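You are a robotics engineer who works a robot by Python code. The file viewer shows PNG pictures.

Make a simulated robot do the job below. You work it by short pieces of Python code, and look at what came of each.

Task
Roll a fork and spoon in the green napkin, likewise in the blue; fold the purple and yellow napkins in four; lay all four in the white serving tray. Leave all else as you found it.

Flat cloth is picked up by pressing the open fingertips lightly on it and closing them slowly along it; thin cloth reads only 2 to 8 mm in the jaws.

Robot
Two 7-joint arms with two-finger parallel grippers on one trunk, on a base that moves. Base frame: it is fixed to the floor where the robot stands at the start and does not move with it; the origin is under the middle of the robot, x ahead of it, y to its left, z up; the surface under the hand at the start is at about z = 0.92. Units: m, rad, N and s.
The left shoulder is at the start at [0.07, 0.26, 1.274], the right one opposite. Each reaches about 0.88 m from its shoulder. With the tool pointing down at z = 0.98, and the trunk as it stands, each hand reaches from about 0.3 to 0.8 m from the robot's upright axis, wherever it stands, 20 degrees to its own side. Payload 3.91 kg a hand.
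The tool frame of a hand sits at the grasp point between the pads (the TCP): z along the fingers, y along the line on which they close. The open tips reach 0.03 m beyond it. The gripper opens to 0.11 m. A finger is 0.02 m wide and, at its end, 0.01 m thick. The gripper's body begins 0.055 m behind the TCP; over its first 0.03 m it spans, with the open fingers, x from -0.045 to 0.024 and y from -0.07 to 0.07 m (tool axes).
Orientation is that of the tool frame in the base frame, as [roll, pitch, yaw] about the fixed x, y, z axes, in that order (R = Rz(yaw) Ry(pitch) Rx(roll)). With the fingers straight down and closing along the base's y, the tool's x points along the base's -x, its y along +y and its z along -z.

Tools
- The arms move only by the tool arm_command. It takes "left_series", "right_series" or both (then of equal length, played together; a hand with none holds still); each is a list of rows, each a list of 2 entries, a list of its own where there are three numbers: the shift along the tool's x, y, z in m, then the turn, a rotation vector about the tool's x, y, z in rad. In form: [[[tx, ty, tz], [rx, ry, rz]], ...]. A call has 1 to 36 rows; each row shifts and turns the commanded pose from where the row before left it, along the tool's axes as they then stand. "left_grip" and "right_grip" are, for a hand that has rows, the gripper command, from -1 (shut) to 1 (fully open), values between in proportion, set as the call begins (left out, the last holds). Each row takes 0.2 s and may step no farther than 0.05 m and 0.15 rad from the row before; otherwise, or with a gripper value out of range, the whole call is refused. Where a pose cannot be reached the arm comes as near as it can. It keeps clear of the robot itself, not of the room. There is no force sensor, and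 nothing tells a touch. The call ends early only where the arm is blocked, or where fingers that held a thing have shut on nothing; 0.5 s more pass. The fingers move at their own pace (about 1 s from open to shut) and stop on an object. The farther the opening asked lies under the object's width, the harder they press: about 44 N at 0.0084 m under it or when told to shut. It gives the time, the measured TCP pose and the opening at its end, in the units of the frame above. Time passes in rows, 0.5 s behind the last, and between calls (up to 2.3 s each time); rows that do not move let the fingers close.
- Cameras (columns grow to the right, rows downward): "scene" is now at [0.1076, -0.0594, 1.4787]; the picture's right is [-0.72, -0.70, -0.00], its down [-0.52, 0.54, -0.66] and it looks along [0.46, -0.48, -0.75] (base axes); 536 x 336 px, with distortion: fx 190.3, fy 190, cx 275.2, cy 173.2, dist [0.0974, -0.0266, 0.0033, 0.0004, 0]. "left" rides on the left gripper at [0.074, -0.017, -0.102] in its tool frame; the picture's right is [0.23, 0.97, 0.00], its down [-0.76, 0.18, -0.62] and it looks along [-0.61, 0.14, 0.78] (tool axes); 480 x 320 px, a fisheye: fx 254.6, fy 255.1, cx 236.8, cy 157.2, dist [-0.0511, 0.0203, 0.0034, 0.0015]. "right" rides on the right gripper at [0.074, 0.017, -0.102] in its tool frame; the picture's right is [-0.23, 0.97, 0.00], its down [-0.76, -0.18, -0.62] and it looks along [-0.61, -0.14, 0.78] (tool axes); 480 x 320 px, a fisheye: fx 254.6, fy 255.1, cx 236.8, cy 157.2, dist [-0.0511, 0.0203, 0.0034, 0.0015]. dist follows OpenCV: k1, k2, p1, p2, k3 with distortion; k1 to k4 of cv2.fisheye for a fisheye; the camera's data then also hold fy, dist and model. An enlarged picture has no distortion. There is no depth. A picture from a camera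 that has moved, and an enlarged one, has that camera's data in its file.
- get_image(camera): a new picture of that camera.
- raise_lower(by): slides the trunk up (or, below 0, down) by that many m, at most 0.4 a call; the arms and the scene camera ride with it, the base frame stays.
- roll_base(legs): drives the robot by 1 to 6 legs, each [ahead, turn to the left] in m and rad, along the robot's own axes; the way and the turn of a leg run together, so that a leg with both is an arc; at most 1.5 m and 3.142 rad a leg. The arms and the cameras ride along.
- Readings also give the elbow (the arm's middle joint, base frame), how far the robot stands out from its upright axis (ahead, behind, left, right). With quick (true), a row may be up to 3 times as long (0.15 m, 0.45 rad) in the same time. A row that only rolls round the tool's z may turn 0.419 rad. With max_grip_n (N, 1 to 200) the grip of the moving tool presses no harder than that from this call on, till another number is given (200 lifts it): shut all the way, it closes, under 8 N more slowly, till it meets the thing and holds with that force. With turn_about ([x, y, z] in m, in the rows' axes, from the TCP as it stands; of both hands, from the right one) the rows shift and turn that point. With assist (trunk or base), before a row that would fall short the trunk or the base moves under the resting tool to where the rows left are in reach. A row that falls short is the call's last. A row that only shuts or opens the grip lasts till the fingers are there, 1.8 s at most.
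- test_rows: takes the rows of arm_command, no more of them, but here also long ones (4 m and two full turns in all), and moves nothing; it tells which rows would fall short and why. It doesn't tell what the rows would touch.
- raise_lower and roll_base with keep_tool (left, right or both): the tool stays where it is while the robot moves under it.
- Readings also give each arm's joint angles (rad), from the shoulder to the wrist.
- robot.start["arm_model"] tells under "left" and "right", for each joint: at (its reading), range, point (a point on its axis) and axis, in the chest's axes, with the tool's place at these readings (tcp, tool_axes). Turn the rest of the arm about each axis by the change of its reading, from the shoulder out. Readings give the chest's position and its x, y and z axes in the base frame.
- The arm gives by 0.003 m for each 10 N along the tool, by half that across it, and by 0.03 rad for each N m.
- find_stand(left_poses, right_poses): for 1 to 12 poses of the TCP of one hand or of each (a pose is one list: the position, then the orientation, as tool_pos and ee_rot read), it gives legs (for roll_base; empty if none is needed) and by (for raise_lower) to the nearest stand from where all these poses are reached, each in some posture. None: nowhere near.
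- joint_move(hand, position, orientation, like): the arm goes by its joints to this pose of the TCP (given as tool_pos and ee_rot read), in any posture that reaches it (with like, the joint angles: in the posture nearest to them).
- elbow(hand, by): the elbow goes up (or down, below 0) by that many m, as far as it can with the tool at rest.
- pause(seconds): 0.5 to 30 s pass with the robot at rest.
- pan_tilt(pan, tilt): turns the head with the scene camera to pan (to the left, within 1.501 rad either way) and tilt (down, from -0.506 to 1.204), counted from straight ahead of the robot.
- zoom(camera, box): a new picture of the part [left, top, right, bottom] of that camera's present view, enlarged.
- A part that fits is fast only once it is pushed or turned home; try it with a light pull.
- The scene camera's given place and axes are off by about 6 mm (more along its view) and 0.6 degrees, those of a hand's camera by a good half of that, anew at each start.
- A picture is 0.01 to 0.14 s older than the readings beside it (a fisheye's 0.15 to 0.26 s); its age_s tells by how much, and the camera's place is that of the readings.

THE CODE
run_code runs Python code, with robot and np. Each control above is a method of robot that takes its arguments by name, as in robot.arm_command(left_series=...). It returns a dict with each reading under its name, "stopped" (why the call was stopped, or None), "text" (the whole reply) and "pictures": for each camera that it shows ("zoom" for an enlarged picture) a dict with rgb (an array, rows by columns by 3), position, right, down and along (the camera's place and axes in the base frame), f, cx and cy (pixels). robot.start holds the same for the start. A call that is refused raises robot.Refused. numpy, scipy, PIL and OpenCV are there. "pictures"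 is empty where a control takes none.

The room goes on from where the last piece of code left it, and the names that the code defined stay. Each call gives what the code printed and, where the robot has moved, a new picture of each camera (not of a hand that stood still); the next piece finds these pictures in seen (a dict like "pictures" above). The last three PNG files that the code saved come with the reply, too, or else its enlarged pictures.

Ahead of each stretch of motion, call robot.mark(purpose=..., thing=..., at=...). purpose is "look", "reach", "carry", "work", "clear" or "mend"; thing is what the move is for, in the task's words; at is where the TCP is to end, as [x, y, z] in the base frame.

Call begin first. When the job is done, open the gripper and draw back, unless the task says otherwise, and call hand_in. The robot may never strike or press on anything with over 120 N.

Request:
begin()

```text
The code runs in /workdir/runs/start0.
time_s: 0.0
left_tool_pos: [0.4563, -0.0211, 1.1302]
left_ee_rot: [3.14, 0.002, 3.14]
left_width: 0.11
left_joint angles: [2.346, -0.162, -2.234, 1.775, -0.646, 0.604, -2.751]
left_elbow: [0.348, 0.175, 1.519]
right_tool_pos: [0.3578, -0.4966, 1.1363]
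right_ee_rot: [3.14, 0.0, -3.142]
right_width: 0.11
right_joint angles: [-0.194, 2.122, 0.145, 2.166, -1.185, 0.398, 2.34]
right_elbow: [0.139, -0.58, 1.467]
trunk travel left (down, up): [-0.784, 0.156]
robot x, y, heading: [-0.002, 0.0014, -0.0]
stands out: [0.51, 0.28, 0.32, 0.66]
chest position: [0.0002, -0.0003, 1.2744]
chest axes: [[1.0, 0.0, -0.0002], [0.0, 1.0, 0.0002], [0.0002, -0.0002, 1.0]]
head pan, tilt: [-0.801, 0.846]
at 0 s; pictures: scene, right, left
```

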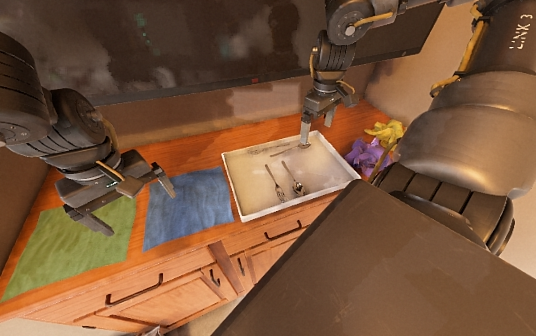

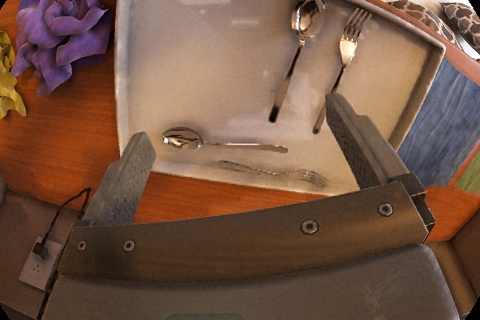

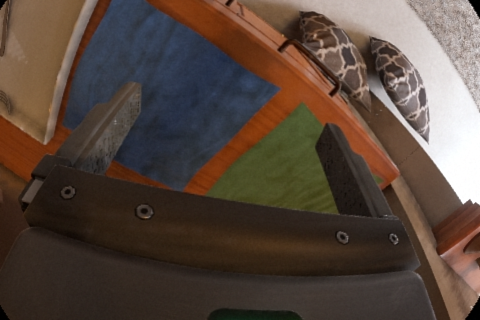

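```python
import json, os
print(robot.start.keys())
for k,v in robot.start.items():
    if k not in ('pictures','text'): print(k, v)
for c,p in robot.start['pictures'].items():
    print(c, {k:(v if k!='rgb' else v.shape) for k,v in p.items()})
print(os.listdir('.'))
r=robot.zoom(camera='scene', box=[0,130,270,330])
print(r['text'])
r=robot.zoom(camera='scene', box=[200,90,430,240])
print({k:(v if k!='rgb' else v.shape) for k,v in r['pictures']['zoom'].items()})
```

```text
dict_keys(['stopped', 'text', 'time_s', 'left_tool_pos', 'left_ee_rot', 'left_width', 'left_joint angles', 'left_elbow', 'right_tool_pos', 'right_ee_rot', 'right_width', 'right_joint angles', 'right_elbow', 'trunk travel left (down, up)', 'robot x, y, heading', 'stands out', 'chest position', 'chest axes', 'head pan, tilt', 'pictures', 'arm_model'])
stopped None
time_s 0.0
left_tool_pos [0.4563, -0.0211, 1.1302]
left_ee_rot [3.14, 0.002, 3.14]
left_width 0.11
left_joint angles [2.346, -0.162, -2.234, 1.775, -0.646, 0.604, -2.751]
left_elbow [0.348, 0.175, 1.519]
right_tool_pos [0.3578, -0.4966, 1.1363]
right_ee_rot [3.14, 0.0, -3.142]
right_width 0.11
right_joint angles [-0.194, 2.122, 0.145, 2.166, -1.185, 0.398, 2.34]
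right_elbow [0.139, -0.58, 1.467]
trunk travel left (down, up) [-0.784, 0.156]
robot x, y, heading [-0.002, 0.0014, -0.0]
stands out [0.51, 0.28, 0.32, 0.66]
chest position [0.0002, -0.0003, 1.2744]
chest axes [[1.0, 0.0, -0.0002], [0.0, 1.0, 0.0002], [0.0002, -0.0002, 1.0]]
head pan, tilt [-0.801, 0.846]
arm_model {'left': {'at': [2.34485, -0.16249, -2.23332, 1.7743, -0.6463, 0.60371, -2.75012], 'range': [[-1.15192, 2.96706], [-0.40143, 2.56563], [-2.56563, 2.56563], [0.03491, 2.51327], [-1.46608, 1.46608], [-2.00713, 2.00713], [-3.00197, 3.00197]], 'point': [[0.0698, 0.1881, 0.0], [0.0698, 0.2605, 0.0], [0.1499, 0.2421, 0.0783], [0.3473, 0.1752, 0.2447], [0.4148, -0.0039, 0.1098], [0.4555, -0.0207, 0.046], [0.4556, -0.0207, -0.009]], 'axis': [[0.0, -1.0, 0.0002], [-0.6992, 0.0002, 0.715], [-0.7055, 0.1616, -0.69], [0.6224, 0.6069, -0.4942], [-0.7595, 0.3156, -0.5689], [0.3829, 0.9238, 0.0013], [-0.0018, -0.0007, 1.0]], 'slides': [False, False, False, False, False, False, False], 'tcp': [0.4559, -0.0206, -0.144], 'tool_axes': [[-1.0, 0.0014, -0.0018], [0.0014, 1.0, 0.0007], [0.0018, 0.0007, -1.0]]}, 'right': {'at': [-0.19408, 2.12162, 0.14434, 2.16665, -1.18438, 0.39759, 2.33996], 'range': [[-1.15192, 2.96706], [-0.40143, 2.56563], [-2.56563, 2.56563], [0.03491, 2.51327], [-1.46608, 1.46608], [-2.00713, 2.00713], [-3.00197, 3.00197]], 'point': [[0.0698, -0.1875, 0.0001], [0.0698, -0.2598, 0.0001], [0.0813, -0.3566, 0.0585], [0.1388, -0.5799, 0.1924], [0.3366, -0.475, 0.1239], [0.3575, -0.4965, 0.0523], [0.3575, -0.4963, -0.0027]], 'axis': [[0.0, -1.0, 0.0002], [-0.9812, 0.0, 0.1928], [0.1009, -0.852, 0.5138], [0.0215, 0.5182, 0.855], [0.6417, -0.6629, 0.3856], [0.7182, 0.6959, 0.0011], [-0.0004, 0.0019, -1.0]], 'slides': [False, False, False, False, False, False, False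], 'tcp': [0.3574, -0.4961, -0.1377], 'tool_axes': [[-1.0, -0.0004, 0.0004], [-0.0004, 1.0, 0.0019], [-0.0004, 0.0019, -1.0]]}}
scene {'position': array([ 0.1076, -0.0594,  1.4787]), 'right': array([-7.176e-01, -6.964e-01, -1.000e-04]), 'down': array([-0.5214,  0.5373, -0.6629]), 'along': array([ 0.4617, -0.4757, -0.7487]), 'f': 190.3, 'cx': 275.2, 'cy': 173.2, 'fy': 190.0, 'dist': array([ 0.0974, -0.0266,  0.0033,  0.0004,  0.    ]), 'model': 'radial', 'age_s': 0.122, 'rgb': (336, 536, 3)}
right {'position': array([ 0.2834, -0.4801,  1.2391]), 'right': array([0.2275, 0.9737, 0.0012]), 'down': array([ 0.7613, -0.1787,  0.6234]), 'along': array([ 0.6072, -0.1409, -0.782 ]), 'f': 254.6, 'cx': 236.8, 'cy': 157.2, 'fy': 255.1, 'dist': array([-0.0511,  0.0203,  0.0034,  0.0015]), 'model': 'fisheye', 'age_s': 0.229, 'rgb': (320, 480, 3)}
left {'position': array([ 0.3826, -0.0392,  1.2318]), 'right': array([-2.253e-01,  9.742e-01, -7.000e-04]), 'down': array([0.7603, 0.1762, 0.6252]), 'along': array([ 0.6092,  0.1404, -0.7805]), 'f': 254.6, 'cx': 236.8, 'cy': 157.2, 'fy': 255.1, 'dist': array([-0.0511,  0.0203,  0.0034,  0.0015]), 'model': 'fisheye', 'age_s': 0.223, 'rgb': (320, 480, 3)}
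['now.json', '.link', '.new', '.mark', '.shown', 'printed.txt', 'pics']
1.73 times; it has an f, cx and cy of its own
{'position': array([ 0.1076, -0.0594,  1.4787]), 'right': array([-7.176e-01, -6.964e-01, -1.000e-04]), 'down': array([-0.5214,  0.5373, -0.6629]), 'along': array([ 0.4617, -0.4757, -0.7487]), 'f': 427.8, 'cx': 185.6, 'cy': 184.1, 'age_s': 0.122, 'rgb': (332, 536, 3)}
at 0 s; pictures: 002_zoom.png, 003_zoom.png
```

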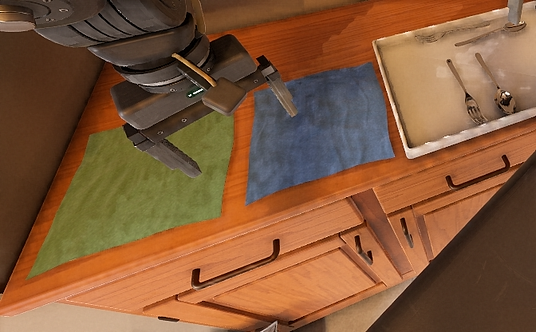

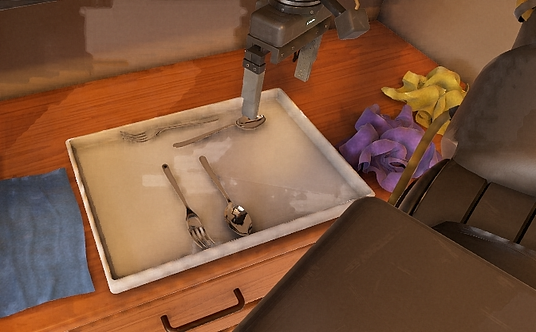

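```python
import cv2
from PIL import Image, ImageDraw
from scipy.spatial.transform import Rotation as Rot
def proj(p, P):
    P=np.asarray(P,float); sh=P.shape[:-1]; P=P.reshape(-1,3)
    d=P-p['position']
    X=d@p['right'];Y=d@p['down'];Z=d@p['along']
    f=p['f'];fy=p.get('fy',f);m=p.get('model')
    Zs=np.where(Z>1e-4,Z,1e-4)
    x=X/Zs;y=Y/Zs
    bad=Z<=1e-4
    if m=='fisheye':
        r=np.hypot(X,Y);th=np.arctan2(r,Z);k=p['dist']
        td=th*(1+k[0]*th**2+k[1]*th**4+k[2]*th**6+k[3]*th**8)
        x=X/np.maximum(r,1e-9)*td;y=Y/np.maximum(r,1e-9)*td
        bad=th>1.5
    elif m=='radial':
        k1,k2,p1,p2,k3=p['dist'];r2=x*x+y*y
        bad|=r2>3.6
        s=1+k1*r2+k2*r2**2+k3*r2**3
        x,y=x*s+2*p1*x*y+p2*(r2+2*x*x), y*s+p1*(r2+2*y*y)+2*p2*x*y
    uv=np.stack([f*x+p['cx'],fy*y+p['cy']],-1)
    uv[bad]=-1e4
    return uv.reshape(sh+(2,))
def ray(p,uv):
    uv=np.asarray(uv,float).reshape(-1,2)
    f=p['f'];fy=p.get('fy',f);m=p.get('model')
    K=np.array([[f,0,p['cx']],[0,fy,p['cy']],[0,0,1]])
    if m=='fisheye':
        n=cv2.fisheye.undistortPoints(uv.reshape(-1,1,2),K,np.array(p['dist'],float)).reshape(-1,2)
    elif m=='radial':
        n=cv2.undistortPointsIter(uv.reshape(-1,1,2),K,np.array(p['dist'],float),None,None,(3,100,1e-9)).reshape(-1,2)
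    else:
        n=(uv-[p['cx'],p['cy']])/[f,fy]
    d=n[:,:1]*p['right']+n[:,1:]*p['down']+p['along']
    return d/np.linalg.norm(d,axis=1,keepdims=True)
def hit(p,uv,z=0.92):
    d=ray(p,uv);t=(z-p['position'][2])/d[:,2]
    return p['position']+d*t[:,None]
def tri(obs):
    A=np.zeros((3,3));b=np.zeros(3)
    for p,uv in obs:
        d=ray(p,uv)[0];M=np.eye(3)-np.outer(d,d);A+=M;b+=M@p['position']
    X=np.linalg.solve(A,b)
    return X,[np.round(proj(p,X)-uv,1) for p,uv in obs]
def ortho(p,x0,x1,y0,y1,z=0.92,s=800,grid=0.1,name=None):
    # image: up = +x, left = +y
    H=int((x1-x0)*s);W=int((y1-y0)*s)
    xs=x1-(np.arange(H)+.5)/s; ys=y1-(np.arange(W)+.5)/s
    P=np.stack(np.broadcast_arrays(xs[:,None],ys[None,:],z),-1)
    uv=proj(p,P).astype(np.float32)
    im=cv2.remap(np.ascontiguousarray(p['rgb']),uv[...,0],uv[...,1],cv2.INTER_CUBIC)
    if grid:
        ov=im.copy()
        for x in np.arange(np.ceil(x0/grid)*grid,x1,grid):
            v=int((x1-x)*s);cv2.line(ov,(0,v),(W,v),(255,255,255),1)
        for y in np.arange(np.ceil(y0/grid)*grid,y1,grid):
            u=int((y1-y)*s);cv2.line(ov,(u,0),(u,H),(255,255,255),1)
        im=cv2.addWeighted(im,0.75,ov,0.25,0)
        for x in np.arange(np.ceil(x0/grid)*grid,x1,grid):
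            v=int((x1-x)*s);cv2.putText(im,'%.2f'%x,(2,v-2),0,0.4,(0,255,255),1)
        for y in np.arange(np.ceil(y0/grid)*grid,y1,grid):
            u=int((y1-y)*s);cv2.putText(im,'%.2f'%y,(u+2,12),0,0.4,(0,255,255),1)
    if name: Image.fromarray(im).save(name)
    return im
S0=robot.start['pictures']
for c in S0: ortho(S0[c],-0.1,0.9,-1.0,0.5,s=700,name=f'o_{c}.png')
```

```text
at 0 s; pictures: o_scene.png, o_right.png, o_left.png
```

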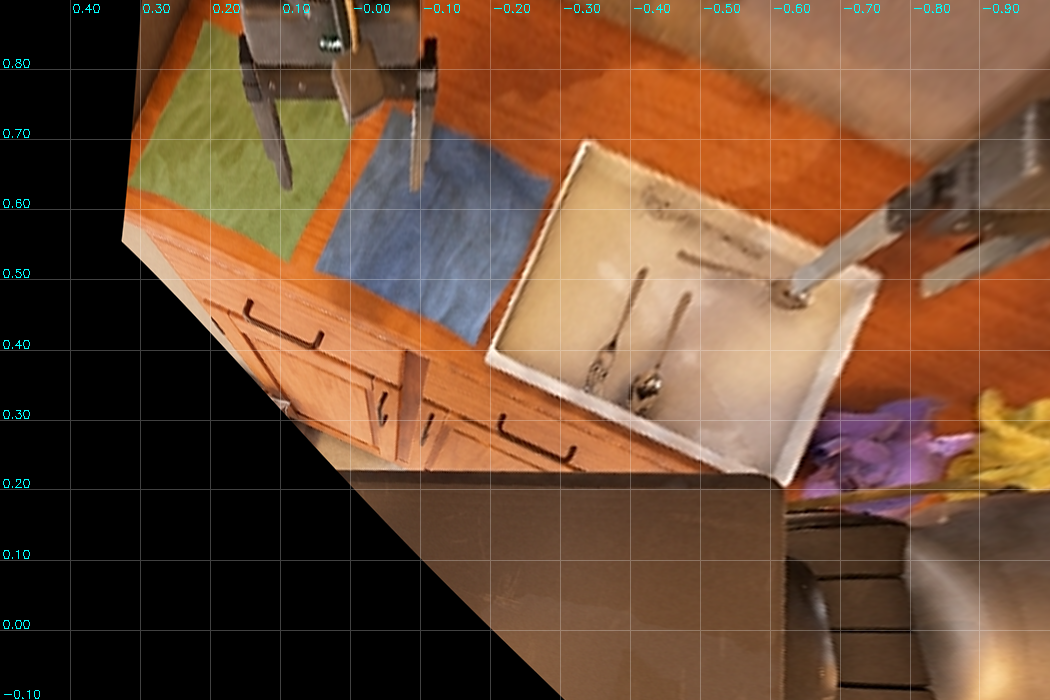

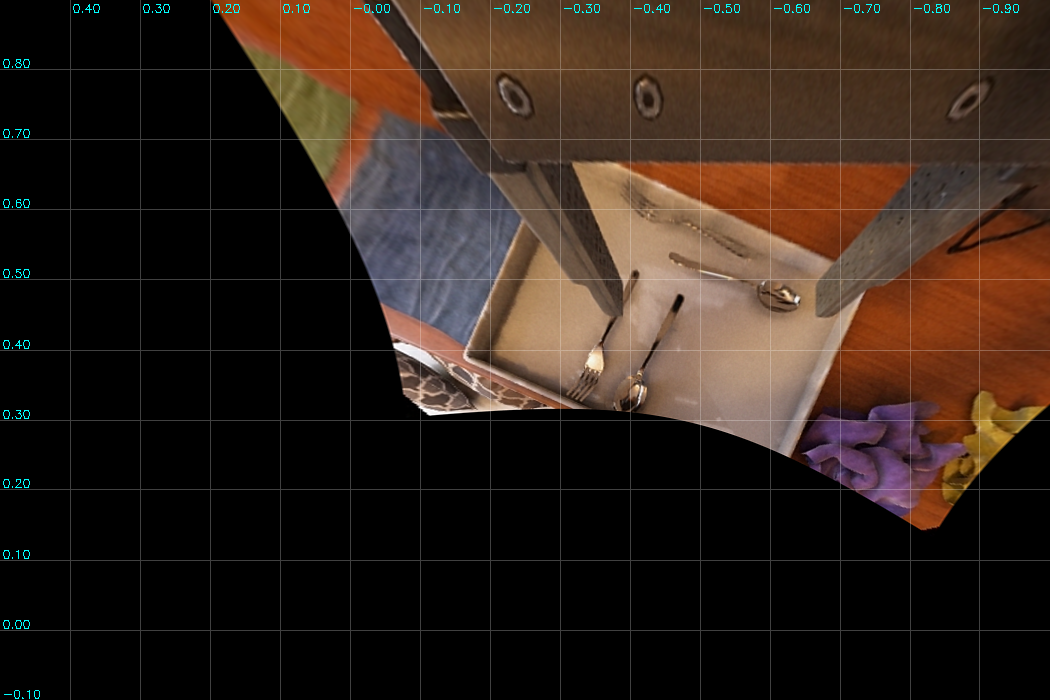

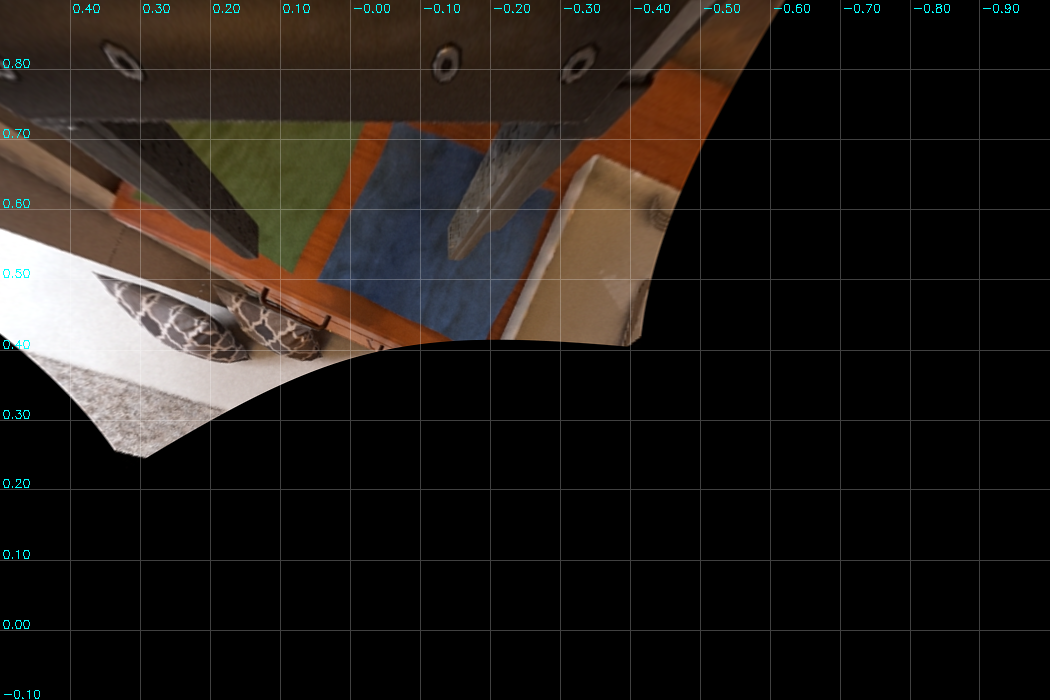

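```python
Z1=robot.zoom(camera='right', box=[0,0,180,120])['pictures']['zoom']
Z2=robot.zoom(camera='right', box=[150,0,390,200])['pictures']['zoom']
Z3=robot.zoom(camera='scene', box=[330,110,420,185])['pictures']['zoom']
```

```text
at 0 s; pictures: 004_zoom.png, 005_zoom.png, 006_zoom.png
```

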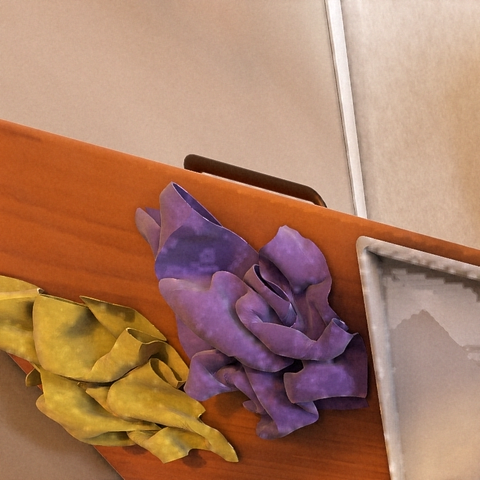

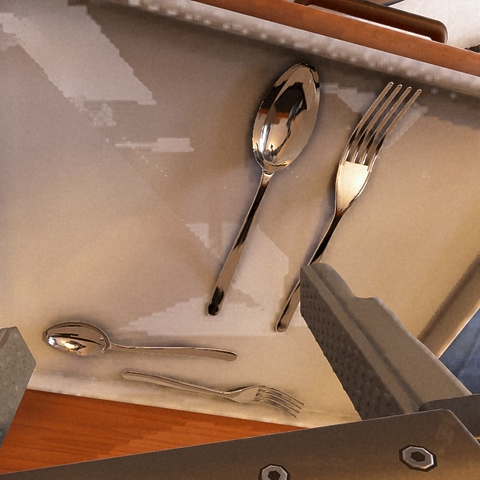

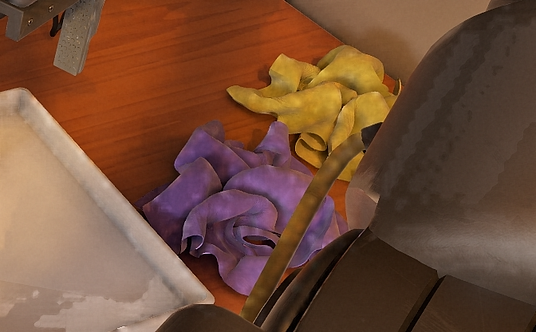

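```python
TH=np.radians(-23.5)
def setTH(t):
    global TH,EU,EV,RC
    TH=t;EU=np.array([np.cos(t),np.sin(t),0]);EV=np.array([-np.sin(t),np.cos(t),0]);RC=np.stack([EU,EV,[0,0,1]],1)
setTH(TH)
def W(u,v=None,z=None):
    if v is None: return np.asarray(u,float)@RC.T
    return np.array([u,v,z],float)@RC.T
def C(P): return np.asarray(P,float)@RC
def grab(cam): return robot.get_image(camera=cam)['pictures'][cam]
def zoom_at(cam,P,half,base=None):
    p=base or grab(cam);H,Wd=p['rgb'].shape[:2]
    uv=proj(p,P)
    hx=half;hy=half*(H/Wd if cam=='scene' else 1)
    cx=np.clip(uv[0],hx,Wd-hx);cy=np.clip(uv[1],hy,H-hy)
    return robot.zoom(camera=cam,box=[int(cx-hx),int(cy-hy),int(cx+hx),int(cy+hy)])['pictures']['zoom']
def gridpts(reg,z,s):
    u0,u1,v0,v1=reg
    H=int(round((u1-u0)*s));Wd=int(round((v1-v0)*s))
    us=u1-(np.arange(H)+.5)/s; vs=v1-(np.arange(Wd)+.5)/s
    return W(np.stack(np.broadcast_arrays(us[:,None],vs[None,:],z),-1))
def tiles(cam,reg,z=0.92,half=50):
    p=grab(cam);H,Wd=p['rgb'].shape[:2]
    uv=proj(p,gridpts(reg,z,100)).reshape(-1,2)
    uv=uv[(uv[:,0]>-40)&(uv[:,0]<Wd+40)&(uv[:,1]>-40)&(uv[:,1]<H+40)]
    out=[p]
    if len(uv)==0: return out
    uv=np.clip(uv,[0,0],[Wd-1,H-1])
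    hx=half;hy=half*(H/Wd if cam=='scene' else 1)
    lo=uv.min(0);hi=uv.max(0)
    nx=max(1,int(np.ceil((hi[0]-lo[0])/(1.6*hx))));ny=max(1,int(np.ceil((hi[1]-lo[1])/(1.6*hy))))
    for i in range(nx):
        for j in range(ny):
            cx=lo[0]+(i+.5)*(hi[0]-lo[0])/nx;cy=lo[1]+(j+.5)*(hi[1]-lo[1])/ny
            if not np.any((abs(uv[:,0]-cx)<0.85*hx)&(abs(uv[:,1]-cy)<0.85*hy)): continue
            cx=np.clip(cx,hx,Wd-hx);cy=np.clip(cy,hy,H-hy)
            out.append(robot.zoom(camera=cam,box=[int(cx-hx),int(cy-hy),int(cx+hx),int(cy+hy)])['pictures']['zoom'])
    return out
def top(ps,reg,z=0.92,s=1500,grid=0.05,name=None,marks=()):
    u0,u1,v0,v1=reg
    P=gridpts(reg,z,s);H,Wd=P.shape[:2]
    im=np.zeros((H,Wd,3),np.uint8);best=np.full((H,Wd),-1.0)
    for p in ps:
        uv=proj(p,P).astype(np.float32);h,w=p['rgb'].shape[:2]
        m=np.minimum(np.minimum(uv[...,0],w-1-uv[...,0])/w,np.minimum(uv[...,1],h-1-uv[...,1])/h)
        sc=np.where(m>0,m+(0 if p.get('model') else 1),-2)
        t=cv2.remap(np.ascontiguousarray(p['rgb']),uv[...,0],uv[...,1],cv2.INTER_CUBIC)
        k=sc>best;im[k]=t[k];best[k]=sc[k]
    if grid:
        ov=im.copy()
        gu=np.arange(np.ceil(u0/grid-1e-6)*grid,u1,grid);gv=np.arange(np.ceil(v0/grid-1e-6)*grid,v1,grid)
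        for x in gu: cv2.line(ov,(0,int((u1-x)*s)),(Wd,int((u1-x)*s)),(255,255,255),1)
        for y in gv: cv2.line(ov,(int((v1-y)*s),0),(int((v1-y)*s),H),(255,255,255),1)
        im=cv2.addWeighted(im,0.8,ov,0.2,0)
        for x in gu: cv2.putText(im,'%.2f'%x,(2,int((u1-x)*s)-2),0,0.4,(0,255,255),1)
        for y in gv: cv2.putText(im,'%.2f'%y,(int((v1-y)*s)+2,12),0,0.4,(0,255,255),1)
    for m in marks: cv2.drawMarker(im,(int((v1-m[1])*s),int((u1-m[0])*s)),(255,0,0),0,10,1)
    if name: Image.fromarray(im).save(name)
    return im
reg=(0.35,1.0,-0.95,0.65)
T0s=tiles('scene',reg,half=55);T0r=tiles('right',reg,half=70);T0l=tiles('left',reg,half=70)
print(len(T0s),len(T0r),len(T0l))
top(T0s,reg,s=900,grid=0.1,name='a.png');top(T0r,reg,s=900,grid=0.1,name='b.png');top(T0l,reg,s=900,grid=0.1,name='c.png')
```

```text
25 16 13
at 0 s; pictures: a.png, b.png, c.png
```

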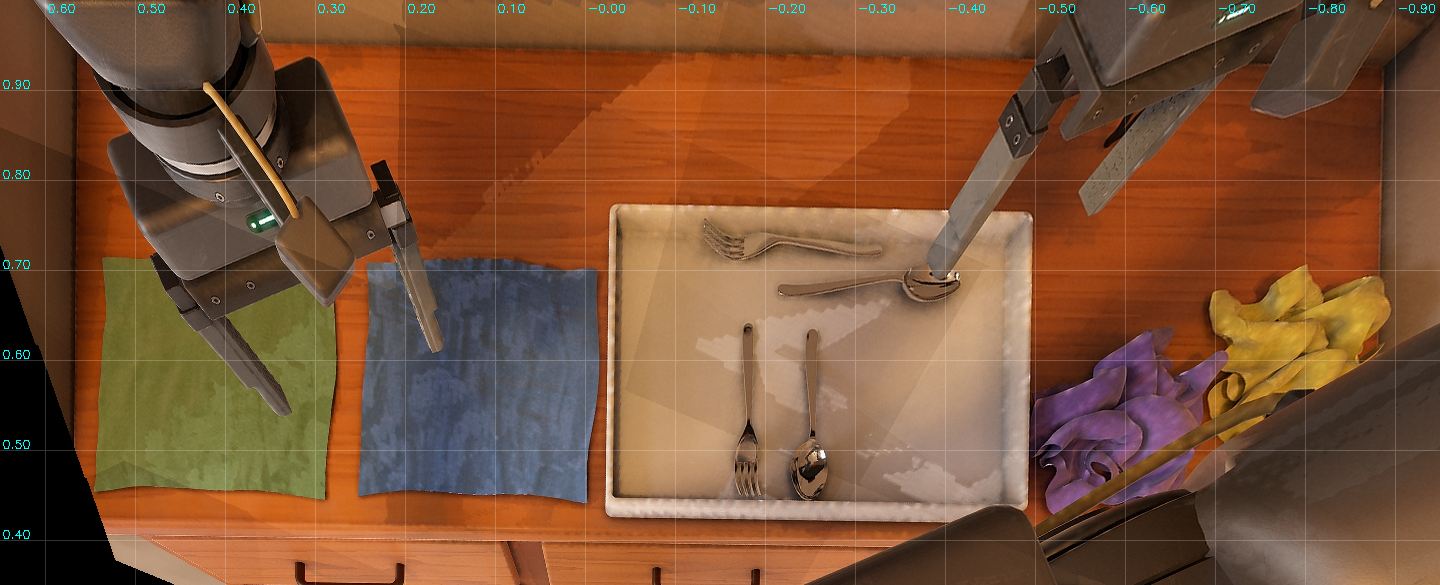

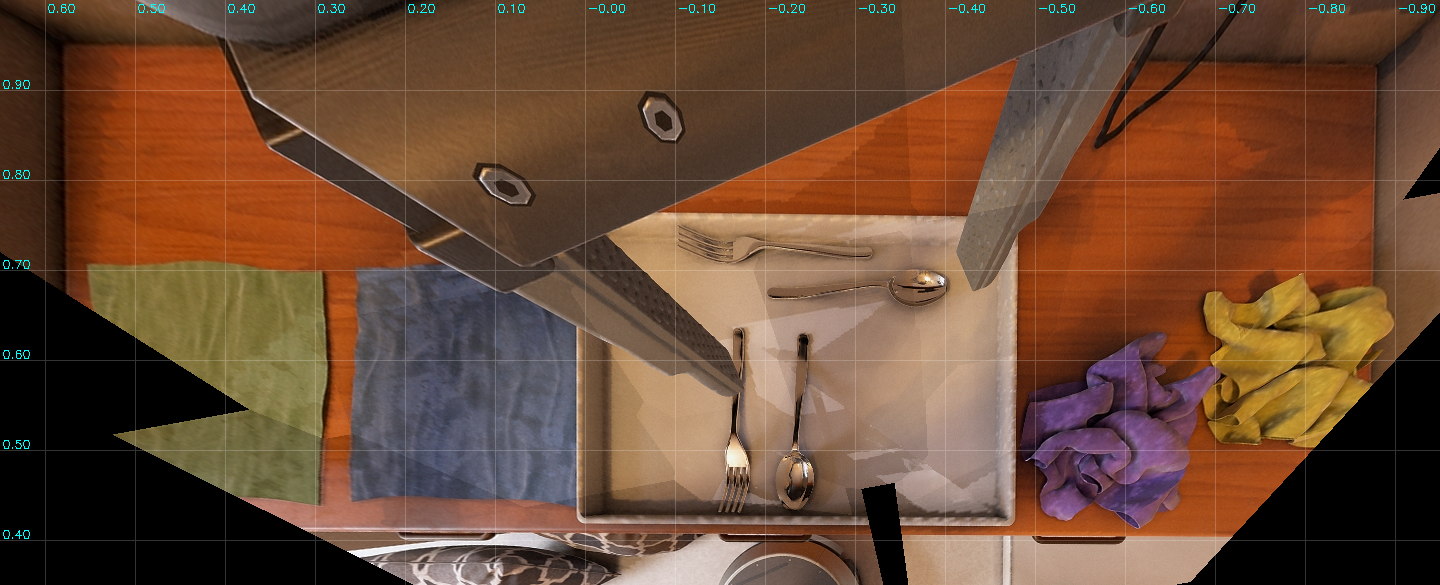

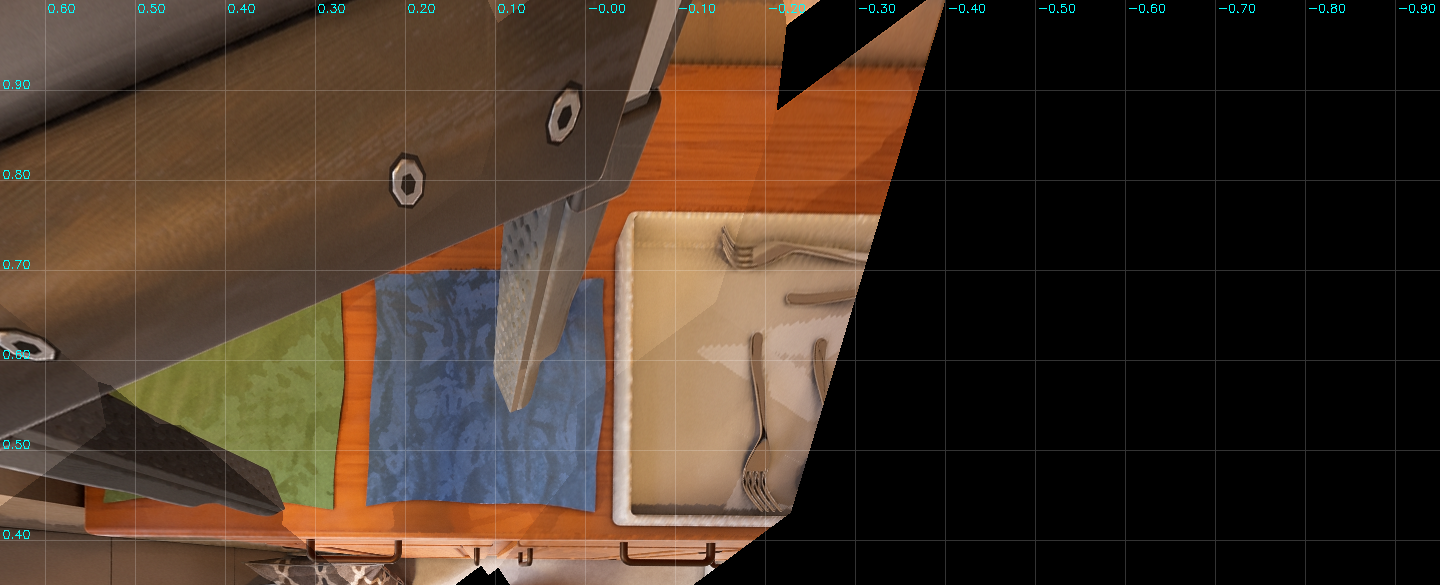

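```python
setTH(np.radians(-24.1))
robot.mark(purpose='look',thing='green napkin and the wall beside it',at=[0.4563,-0.0211,1.1302])
r=robot.pan_tilt(pan=0.45,tilt=0.75)
print(r['text'])
```

```text
time_s: 1.8
left_tool_pos: [0.4562, -0.0211, 1.1302]
left_ee_rot: [3.14, 0.002, 3.14]
left_width: 0.11
left_joint angles: [2.346, -0.162, -2.234, 1.775, -0.646, 0.604, -2.751]
left_elbow: [0.348, 0.175, 1.519]
right_tool_pos: [0.3578, -0.4967, 1.1363]
right_ee_rot: [3.14, 0.0, -3.142]
right_width: 0.11
right_joint angles: [-0.194, 2.122, 0.145, 2.166, -1.185, 0.398, 2.34]
right_elbow: [0.139, -0.58, 1.467]
trunk travel left (down, up): [-0.784, 0.156]
robot x, y, heading: [-0.002, 0.0014, -0.0]
stands out: [0.51, 0.28, 0.32, 0.66]
chest position: [0.0002, -0.0003, 1.2744]
chest axes: [[1.0, 0.0, -0.0001], [0.0, 1.0, 0.0003], [0.0001, -0.0003, 1.0]]
head pan, tilt: [0.45, 0.75]
at 2 s; pictures: scene
```

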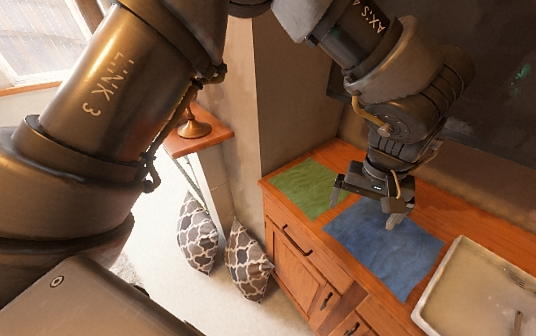

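```python
p=seen['scene'];print(C(p['position']))
for uv in [(255,302),(272,268),(228,262),(205,273),(180,235),(213,250)]:
    print(uv,np.round(C(hit(p,uv,0.0)),2),np.round(C(hit(p,uv,0.2)),2))
def hit_u(p,uv,u,ax=0):
    d=C(ray(p,uv));o=C(p['position']);return o+d*((u-o[ax])/d[:,ax])[:,None]
print('wall corner',np.round(C(hit(p,(261,178),0.92)),3))
for v in (0.45,0.5,0.55): print('TV',np.round(hit_u(p,(327,95),v,1),3))
for v in (-0.75,-0.8,-0.85): print('TVr',np.round(hit_u(S0['scene'],(420,52),v,1),3))
for u in (0.7,0.75,0.8,0.85): print(u,np.round(hit_u(S0['scene'],[(95,105),(255,82),(420,52)],u),3).tolist(),np.round(hit_u(p,[(327,95),(536,165)],u),3).tolist())
Za=robot.zoom(camera='scene',box=[140,80,360,320])['pictures']['zoom']
Zb=robot.zoom(camera='scene',box=[290,30,536,220])['pictures']['zoom']
Zc=robot.zoom(camera='right',box=[0,150,160,320])['pictures']['zoom']
```

```text
[0.10212853 0.0868747  1.4868    ]
(255, 302) [[0.24 0.46 0.  ]] [[0.22 0.41 0.2 ]]
(272, 268) [[0.45 0.54 0.  ]] [[0.41 0.48 0.2 ]]
(228, 262) [[0.23 0.79 0.  ]] [[0.21 0.69 0.2 ]]
(205, 273) [[0.07 0.83 0.  ]] [[0.07 0.73 0.2 ]]
(180, 235) [[0.04 1.24 0.  ]] [[0.05 1.09 0.2 ]]
(213, 250) [[0.19 0.95 0.  ]] [[0.17 0.83 0.2 ]]
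wall corner [[0.428 0.569 0.92 ]]
TV [[0.619 0.45  1.253]]
TV [[0.69  0.5   1.221]]
TV [[0.761 0.55  1.189]]
TVr [[ 0.65 -0.75  1.24]]
TVr [[ 0.686 -0.8    1.223]]
TVr [[ 0.722 -0.85   1.207]]
0.7 [[0.7, 0.228, 1.223], [0.7, -0.175, 1.223], [0.7, -0.819, 1.217]] [[0.7, 0.507, 1.217], [0.7, -0.006, 1.22]]
0.75 [[0.75, 0.248, 1.201], [0.75, -0.189, 1.201], [0.75, -0.889, 1.195]] [[0.75, 0.542, 1.194], [0.75, -0.014, 1.197]]
0.8 [[0.8, 0.269, 1.179], [0.8, -0.203, 1.178], [0.8, -0.96, 1.172]] [[0.8, 0.577, 1.171], [0.8, -0.022, 1.175]]
0.85 [[0.85, 0.289, 1.157], [0.85, -0.217, 1.156], [0.85, -1.03, 1.149]] [[0.85, 0.612, 1.149], [0.85, -0.03, 1.153]]
at 2 s; pictures: 063_zoom.png, 064_zoom.png, 065_zoom.png
```

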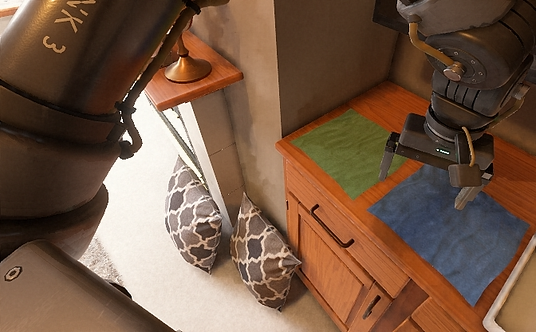

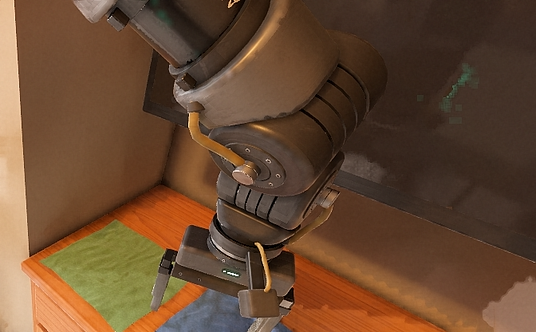

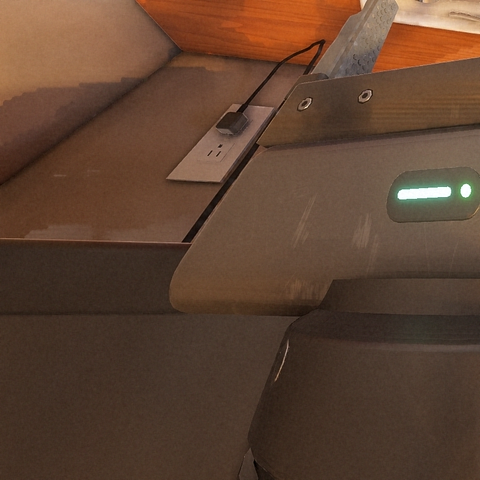

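```python
print(C(Zc['position']))
for u in (0.68,0.7,0.72,0.75,0.8,0.85,0.9,0.93):
    print(u,np.round(hit_u(Zc,[(5,240),(190,242),(5,316),(165,313)],u),3).tolist())
print(np.round(C(hit(Zc,[(181,52),(300,62)],0.92)),3))
Zd=robot.zoom(camera='right',box=[0,200,120,320])['pictures']['zoom']
Ze=robot.zoom(camera='left',box=[0,200,120,320])['pictures']['zoom']
Zf=robot.zoom(camera='right',box=[360,200,480,320])['pictures']['zoom']
```

```text
[ 0.45464538 -0.32257167  1.2391    ]
0.68 [[0.68, -0.546, 1.223], [0.68, -0.455, 1.223], [0.68, -0.512, 1.248], [0.68, -0.444, 1.248]]
0.7 [[0.7, -0.566, 1.222], [0.7, -0.466, 1.221], [0.7, -0.529, 1.249], [0.7, -0.454, 1.249]]
0.72 [[0.72, -0.586, 1.22], [0.72, -0.478, 1.22], [0.72, -0.546, 1.25], [0.72, -0.465, 1.25]]
0.75 [[0.75, -0.616, 1.218], [0.75, -0.496, 1.217], [0.75, -0.571, 1.251], [0.75, -0.481, 1.251]]
0.8 [[0.8, -0.665, 1.215], [0.8, -0.525, 1.214], [0.8, -0.613, 1.253], [0.8, -0.508, 1.253]]
0.85 [[0.85, -0.715, 1.211], [0.85, -0.554, 1.21], [0.85, -0.655, 1.256], [0.85, -0.535, 1.255]]
0.9 [[0.9, -0.764, 1.208], [0.9, -0.584, 1.206], [0.9, -0.697, 1.258], [0.9, -0.562, 1.257]]
0.93 [[0.93, -0.794, 1.205], [0.93, -0.601, 1.204], [0.93, -0.722, 1.259], [0.93, -0.578, 1.259]]
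[[ 0.942 -0.875  0.92 ]
 [ 0.93  -0.629  0.92 ]]
at 2 s; pictures: 066_zoom.png, 067_zoom.png, 068_zoom.png
```

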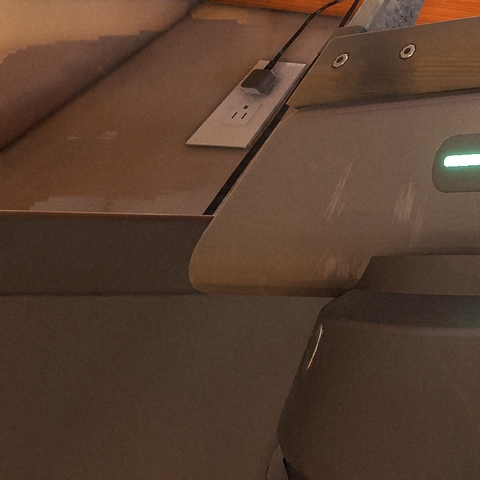

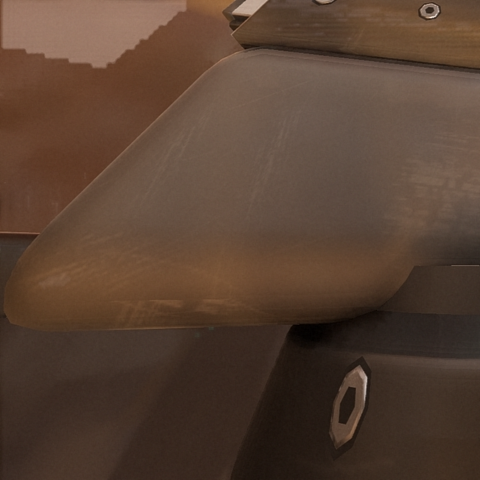

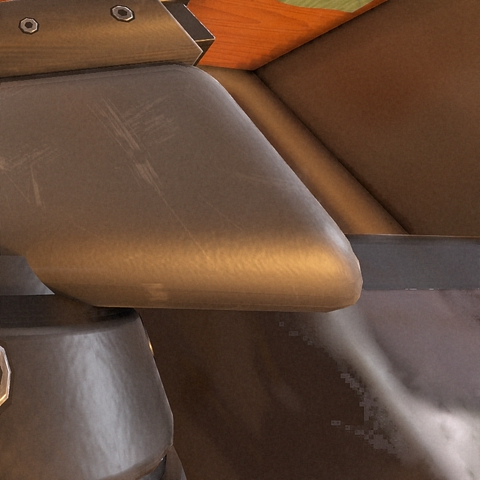

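```python
reg=(-0.3,0.5,-0.6,0.8)
pr=[grab('right')]+[robot.zoom(camera='right',box=b)['pictures']['zoom'] for b in ([240,0,480,240],[300,0,480,60],[120,0,360,240],[380,0,480,100])]
pl=[grab('left')]+[robot.zoom(camera='left',box=b)['pictures']['zoom'] for b in ([240,0,480,240],[120,0,360,240],[0,0,320,320],[160,0,480,320])]
top(pr,reg,z=0.15,s=700,grid=0.1,name='a.png');top(pl,reg,z=0.1,s=700,grid=0.1,name='b.png')
Image.fromarray(pr[2]['rgb']).save('c.png')
```

```text
at 2 s; pictures: a.png, b.png, c.png
```

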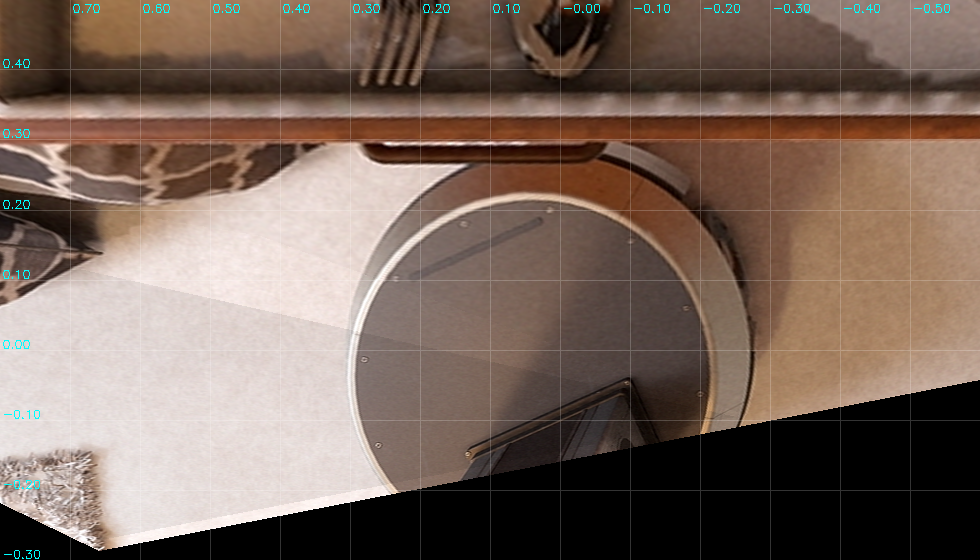

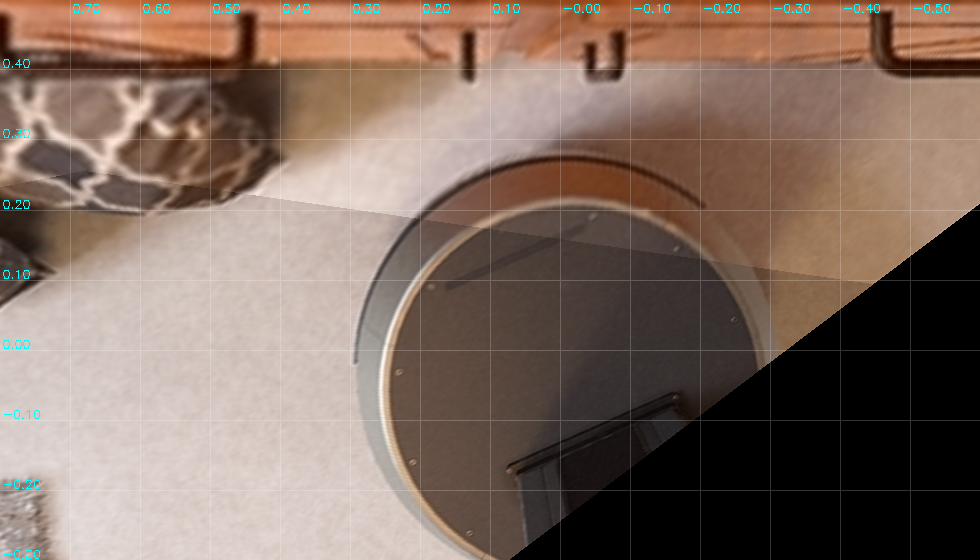

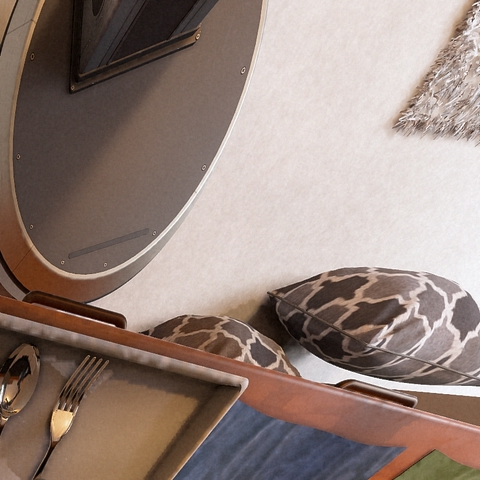

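```python
from scipy.optimize import least_squares
AM=robot.start['arm_model']
def fk(h,q,chest=None):
    m=AM[h];R=np.eye(3);t=np.zeros(3);pts=[];axs=[]
    for i in range(7):
        p=np.array(m['point'][i]);a=np.array(m['axis'][i]);a=a/np.linalg.norm(a)
        pts.append(R@p+t);axs.append(R@a)
        th=q[i]-m['at'][i];K=np.array([[0,-a[2],a[1]],[a[2],0,-a[0]],[-a[1],a[0],0]])
        Ri=np.eye(3)+np.sin(th)*K+(1-np.cos(th))*K@K
        t=R@(p-Ri@p)+t;R=R@Ri
    P=R@np.array(m['tcp'])+t;Rt=R@np.array(m['tool_axes']).T
    pts=np.array(pts);axs=np.array(axs)
    if chest is not None:
        cp,cR=chest;P=cR@P+cp;Rt=cR@Rt;pts=pts@cR.T+cp;axs=axs@cR.T
    return P,Rt,pts,axs
def chest_at(u,v,hd,z=1.2744):  # counter frame, heading in degrees from the counter's normal
    return (np.array([u,v,z]),Rot.from_euler('z',hd,degrees=True).as_matrix())
def ik(h,P,R,q0,chest,it=60):
    rg=np.array(AM[h]['range']);q=np.array(q0,float)
    for k in range(it):
        p,Rt,pts,axs=fk(h,q,chest)
        e=np.r_[P-p,0.3*Rot.from_matrix(R@Rt.T).as_rotvec()]
        if np.linalg.norm(e)<2e-4: break
        J=np.vstack([np.cross(axs,p-pts).T,0.3*axs.T])
        mar=np.minimum(q-rg[:,0],rg[:,1]-q);w=np.clip(mar/0.25,0.05,1)
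        Jw=J*w;dq=w*(Jw.T@np.linalg.solve(Jw@Jw.T+1e-4*np.eye(6),e))
        n=np.abs(dq).max()
        if n>0.2:dq*=0.2/n
        q=np.clip(q+dq,rg[:,0]+0.01,rg[:,1]-0.01)
    return q,np.linalg.norm(e),pts
R_DOWN=np.diag([-1.,1,-1])
def ori(yaw=0,tu=0,tv=0):
    # counter frame. yaw 0: closing along v, camera toward the robot; yaw +90: camera toward -v (right); tu: fingers point toward +u; tv: toward +v (degrees)
    return Rot.from_rotvec(np.radians([tv,-tu,0])).as_matrix()@Rot.from_euler('z',yaw,degrees=True).as_matrix()@R_DOWN
ST=dict(robot.start)
def path_ik(h,poses,chest,q0,verbose=True):
    q=np.array(q0);p,R,_,_=fk(h,q,chest)
    for P,Rn in poses:
        rv=Rot.from_matrix(Rn@R.T).as_rotvec()
        for s in np.linspace(0,1,9)[1:]:
            q,e,pts=ik(h,p+(np.array(P)-p)*s,Rot.from_rotvec(rv*s).as_matrix()@R,q,chest)
        p,R=np.array(P),Rn
        if verbose: print(h,np.round(P,3),'err %.4f'%e,'q',np.round(q,2),'elb',np.round(pts[3],2),'j5',np.round(pts[4],2))
    return q
for st in [(0.09,0.04,24,1.2744),(0.09,0.12,20,1.2744),(0.09,0.12,20,1.35)]:
    print(st);ch=chest_at(*st)
    path_ik('left',[((0.46,0.485,0.95),ori(90)),((0.55,0.485,0.99),ori(90)),((0.65,0.485,0.95),ori(90)),((0.69,0.485,0.95),ori(90)),((0.40,0.485,0.97),ori(90,-30))],ch,ST['left_joint angles'])
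    path_ik('right',[((0.55,-0.2,0.95),ori(0)),((0.52,0.42,0.96),ori(90)),((0.46,0.33,0.95),ori(90)),((0.65,0.33,0.95),ori(90)),((0.69,0.33,0.95),ori(90)),((0.40,0.33,0.97),ori(90,-30))],ch,ST['right_joint angles'])
```

```text
(0.09, 0.04, 24, 1.2744)
left [0.46  0.485 0.95 ] err 0.0000 q [ 1.93  0.41 -2.49  1.81 -0.76  0.16 -2.25] elb [0.31 0.57 1.38] j5 [0.45 0.48 1.22]
left [0.55  0.485 0.99 ] err 0.0000 q [ 1.94  0.24 -2.48  1.47 -0.78  0.43 -2.32] elb [0.34 0.52 1.39] j5 [0.53 0.46 1.25]
left [0.65  0.485 0.95 ] err 0.0002 q [ 1.67 -0.03 -2.52  0.72 -0.89  0.73 -2.59] elb [0.41 0.43 1.28] j5 [0.62 0.44 1.2 ]
left [0.69  0.485 0.95 ] err 0.0292 q [ 1.6  -0.11 -2.56  0.5  -0.89  0.86 -2.62] elb [0.42 0.38 1.23] j5 [0.64 0.42 1.19]
left [0.4   0.485 0.97 ] err 0.0000 q [ 1.9   0.23 -2.55  1.63 -1.04  0.68 -2.38] elb [0.35 0.52 1.37] j5 [0.5  0.45 1.2 ]
right [ 0.55 -0.2   0.95] err 0.0100 q [-0.91  2.56 -0.19  2.37 -0.18 -0.24  2.99] elb [ 0.59 -0.26  1.44] j5 [ 0.57 -0.21  1.21]
right [0.52 0.42 0.96] err 0.4444 q [-1.14  2.56  1.16  1.85 -0.89  0.01  2.28] elb [ 0.61 -0.21  1.4 ] j5 [0.64 0.01 1.36]
right [0.46 0.33 0.95] err 0.3707 q [-1.14  2.56  1.15  2.06 -0.9  -0.06  2.38] elb [ 0.61 -0.21  1.4 ] j5 [0.6  0.01 1.34]
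right [0.65 0.33 0.95] err 0.3593 q [-1.14  2.56  1.04  1.65 -0.87  0.12  1.97] elb [ 0.62 -0.22  1.4 ] j5 [ 0.7  -0.    1.34]
right [0.69 0.33 0.95] err 0.3659 q [-1.14  2.56  1.02  1.55 -0.85  0.16  1.89] elb [ 0.62 -0.22  1.4 ] j5 [ 0.72 -0.01  1.34]
right [0.4  0.33 0.97] err 0.3466 q [-1.14  2.56  1.1   1.98 -0.56  0.34  2.38] elb [ 0.62 -0.21  1.4 ] j5 [0.62 0.01 1.33]
(0.09, 0.12, 20, 1.2744)
left [0.46  0.485 0.95 ] err 0.0000 q [ 1.95  0.34 -2.47  1.98 -0.74  0.06 -1.99] elb [0.35 0.61 1.39] j5 [0.46 0.48 1.22]
left [0.55  0.485 0.99 ] err 0.0000 q [ 1.99  0.22 -2.46  1.67 -0.75  0.34 -2.09] elb [0.38 0.57 1.4 ] j5 [0.53 0.47 1.25]
left [0.65  0.485 0.95 ] err 0.0000 q [ 1.77  0.02 -2.49  1.08 -0.79  0.57 -2.29] elb [0.42 0.51 1.33] j5 [0.62 0.46 1.21]
left [0.69  0.485 0.95 ] err 0.0001 q [ 1.65 -0.11 -2.52  0.68 -0.91  0.75 -2.47] elb [0.44 0.46 1.28] j5 [0.66 0.44 1.2 ]
left [0.4   0.485 0.97 ] err 0.0000 q [ 1.92  0.24 -2.48  1.83 -0.96  0.62 -2.09] elb [0.38 0.58 1.38] j5 [0.49 0.46 1.21]
right [ 0.55 -0.2   0.95] err 0.0000 q [-0.82  2.01  0.22  2.28 -0.88 -0.15  2.8 ] elb [ 0.49 -0.37  1.37] j5 [ 0.56 -0.2   1.22]
right [0.52 0.42 0.96] err 0.3966 q [-1.14  2.56  1.16  1.94 -0.9  -0.01  2.24] elb [ 0.6  -0.17  1.4 ] j5 [0.62 0.06 1.35]
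right [0.46 0.33 0.95] err 0.3238 q [-1.14  2.56  1.13  2.16 -0.9  -0.09  2.34] elb [ 0.6  -0.17  1.4 ] j5 [0.57 0.05 1.33]
right [0.65 0.33 0.95] err 0.3163 q [-1.14  2.56  1.03  1.72 -0.88  0.1   1.91] elb [ 0.6  -0.17  1.4 ] j5 [0.68 0.04 1.33]
right [0.69 0.33 0.95] err 0.3244 q [-1.14  2.56  1.01  1.62 -0.86  0.15  1.83] elb [ 0.6  -0.17  1.4 ] j5 [0.7  0.03 1.34]
right [0.4  0.33 0.97] err 0.3003 q [-1.14  2.56  1.08  2.08 -0.59  0.33  2.32] elb [ 0.6  -0.17  1.4 ] j5 [0.6  0.05 1.32]
(0.09, 0.12, 20, 1.35)
left [0.46  0.485 0.95 ] err 0.0000 q [ 1.76  0.32 -2.48  1.87 -0.71 -0.04 -2.06] elb [0.37 0.61 1.4 ] j5 [0.46 0.49 1.22]
left [0.55  0.485 0.99 ] err 0.0000 q [ 1.82  0.2  -2.47  1.58 -0.72  0.24 -2.12] elb [0.39 0.57 1.42] j5 [0.53 0.48 1.26]
left [0.65  0.485 0.95 ] err 0.0000 q [ 1.6  -0.01 -2.5   0.93 -0.77  0.53 -2.34] elb [0.43 0.5  1.34] j5 [0.62 0.46 1.21]
left [0.69  0.485 0.95 ] err 0.0049 q [ 1.45 -0.16 -2.56  0.44 -0.88  0.76 -2.54] elb [0.43 0.43 1.26] j5 [0.66 0.44 1.19]
left [0.4   0.485 0.97 ] err 0.0000 q [ 1.76  0.18 -2.55  1.71 -0.88  0.54 -2.11] elb [0.4  0.57 1.4 ] j5 [0.5  0.46 1.21]
right [ 0.55 -0.2   0.95] err 0.0001 q [-1.14  2.08  0.25  2.15 -0.64 -0.27  2.73] elb [ 0.53 -0.34  1.4 ] j5 [ 0.57 -0.21  1.21]
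right [0.52 0.42 0.96] err 0.4357 q [-1.14  2.56  1.05  1.95 -0.79 -0.12  2.21] elb [ 0.6  -0.17  1.47] j5 [0.63 0.05 1.4 ]
right [0.46 0.33 0.95] err 0.3682 q [-1.14  2.56  1.    2.16 -0.79 -0.23  2.27] elb [ 0.6  -0.17  1.47] j5 [0.58 0.04 1.37]
right [0.65 0.33 0.95] err 0.3602 q [-1.14  2.56  0.92  1.73 -0.74  0.01  1.9 ] elb [ 0.6  -0.17  1.47] j5 [0.68 0.03 1.38]
right [0.69 0.33 0.95] err 0.3676 q [-1.14  2.56  0.9   1.63 -0.73  0.06  1.84] elb [ 0.6  -0.17  1.47] j5 [0.7  0.02 1.38]
right [0.4  0.33 0.97] err 0.3468 q [-1.14  2.56  0.96  2.07 -0.5   0.21  2.25] elb [ 0.6  -0.17  1.47] j5 [0.6  0.04 1.37]
at 2 s; pictures: none, as the robot has not moved
```

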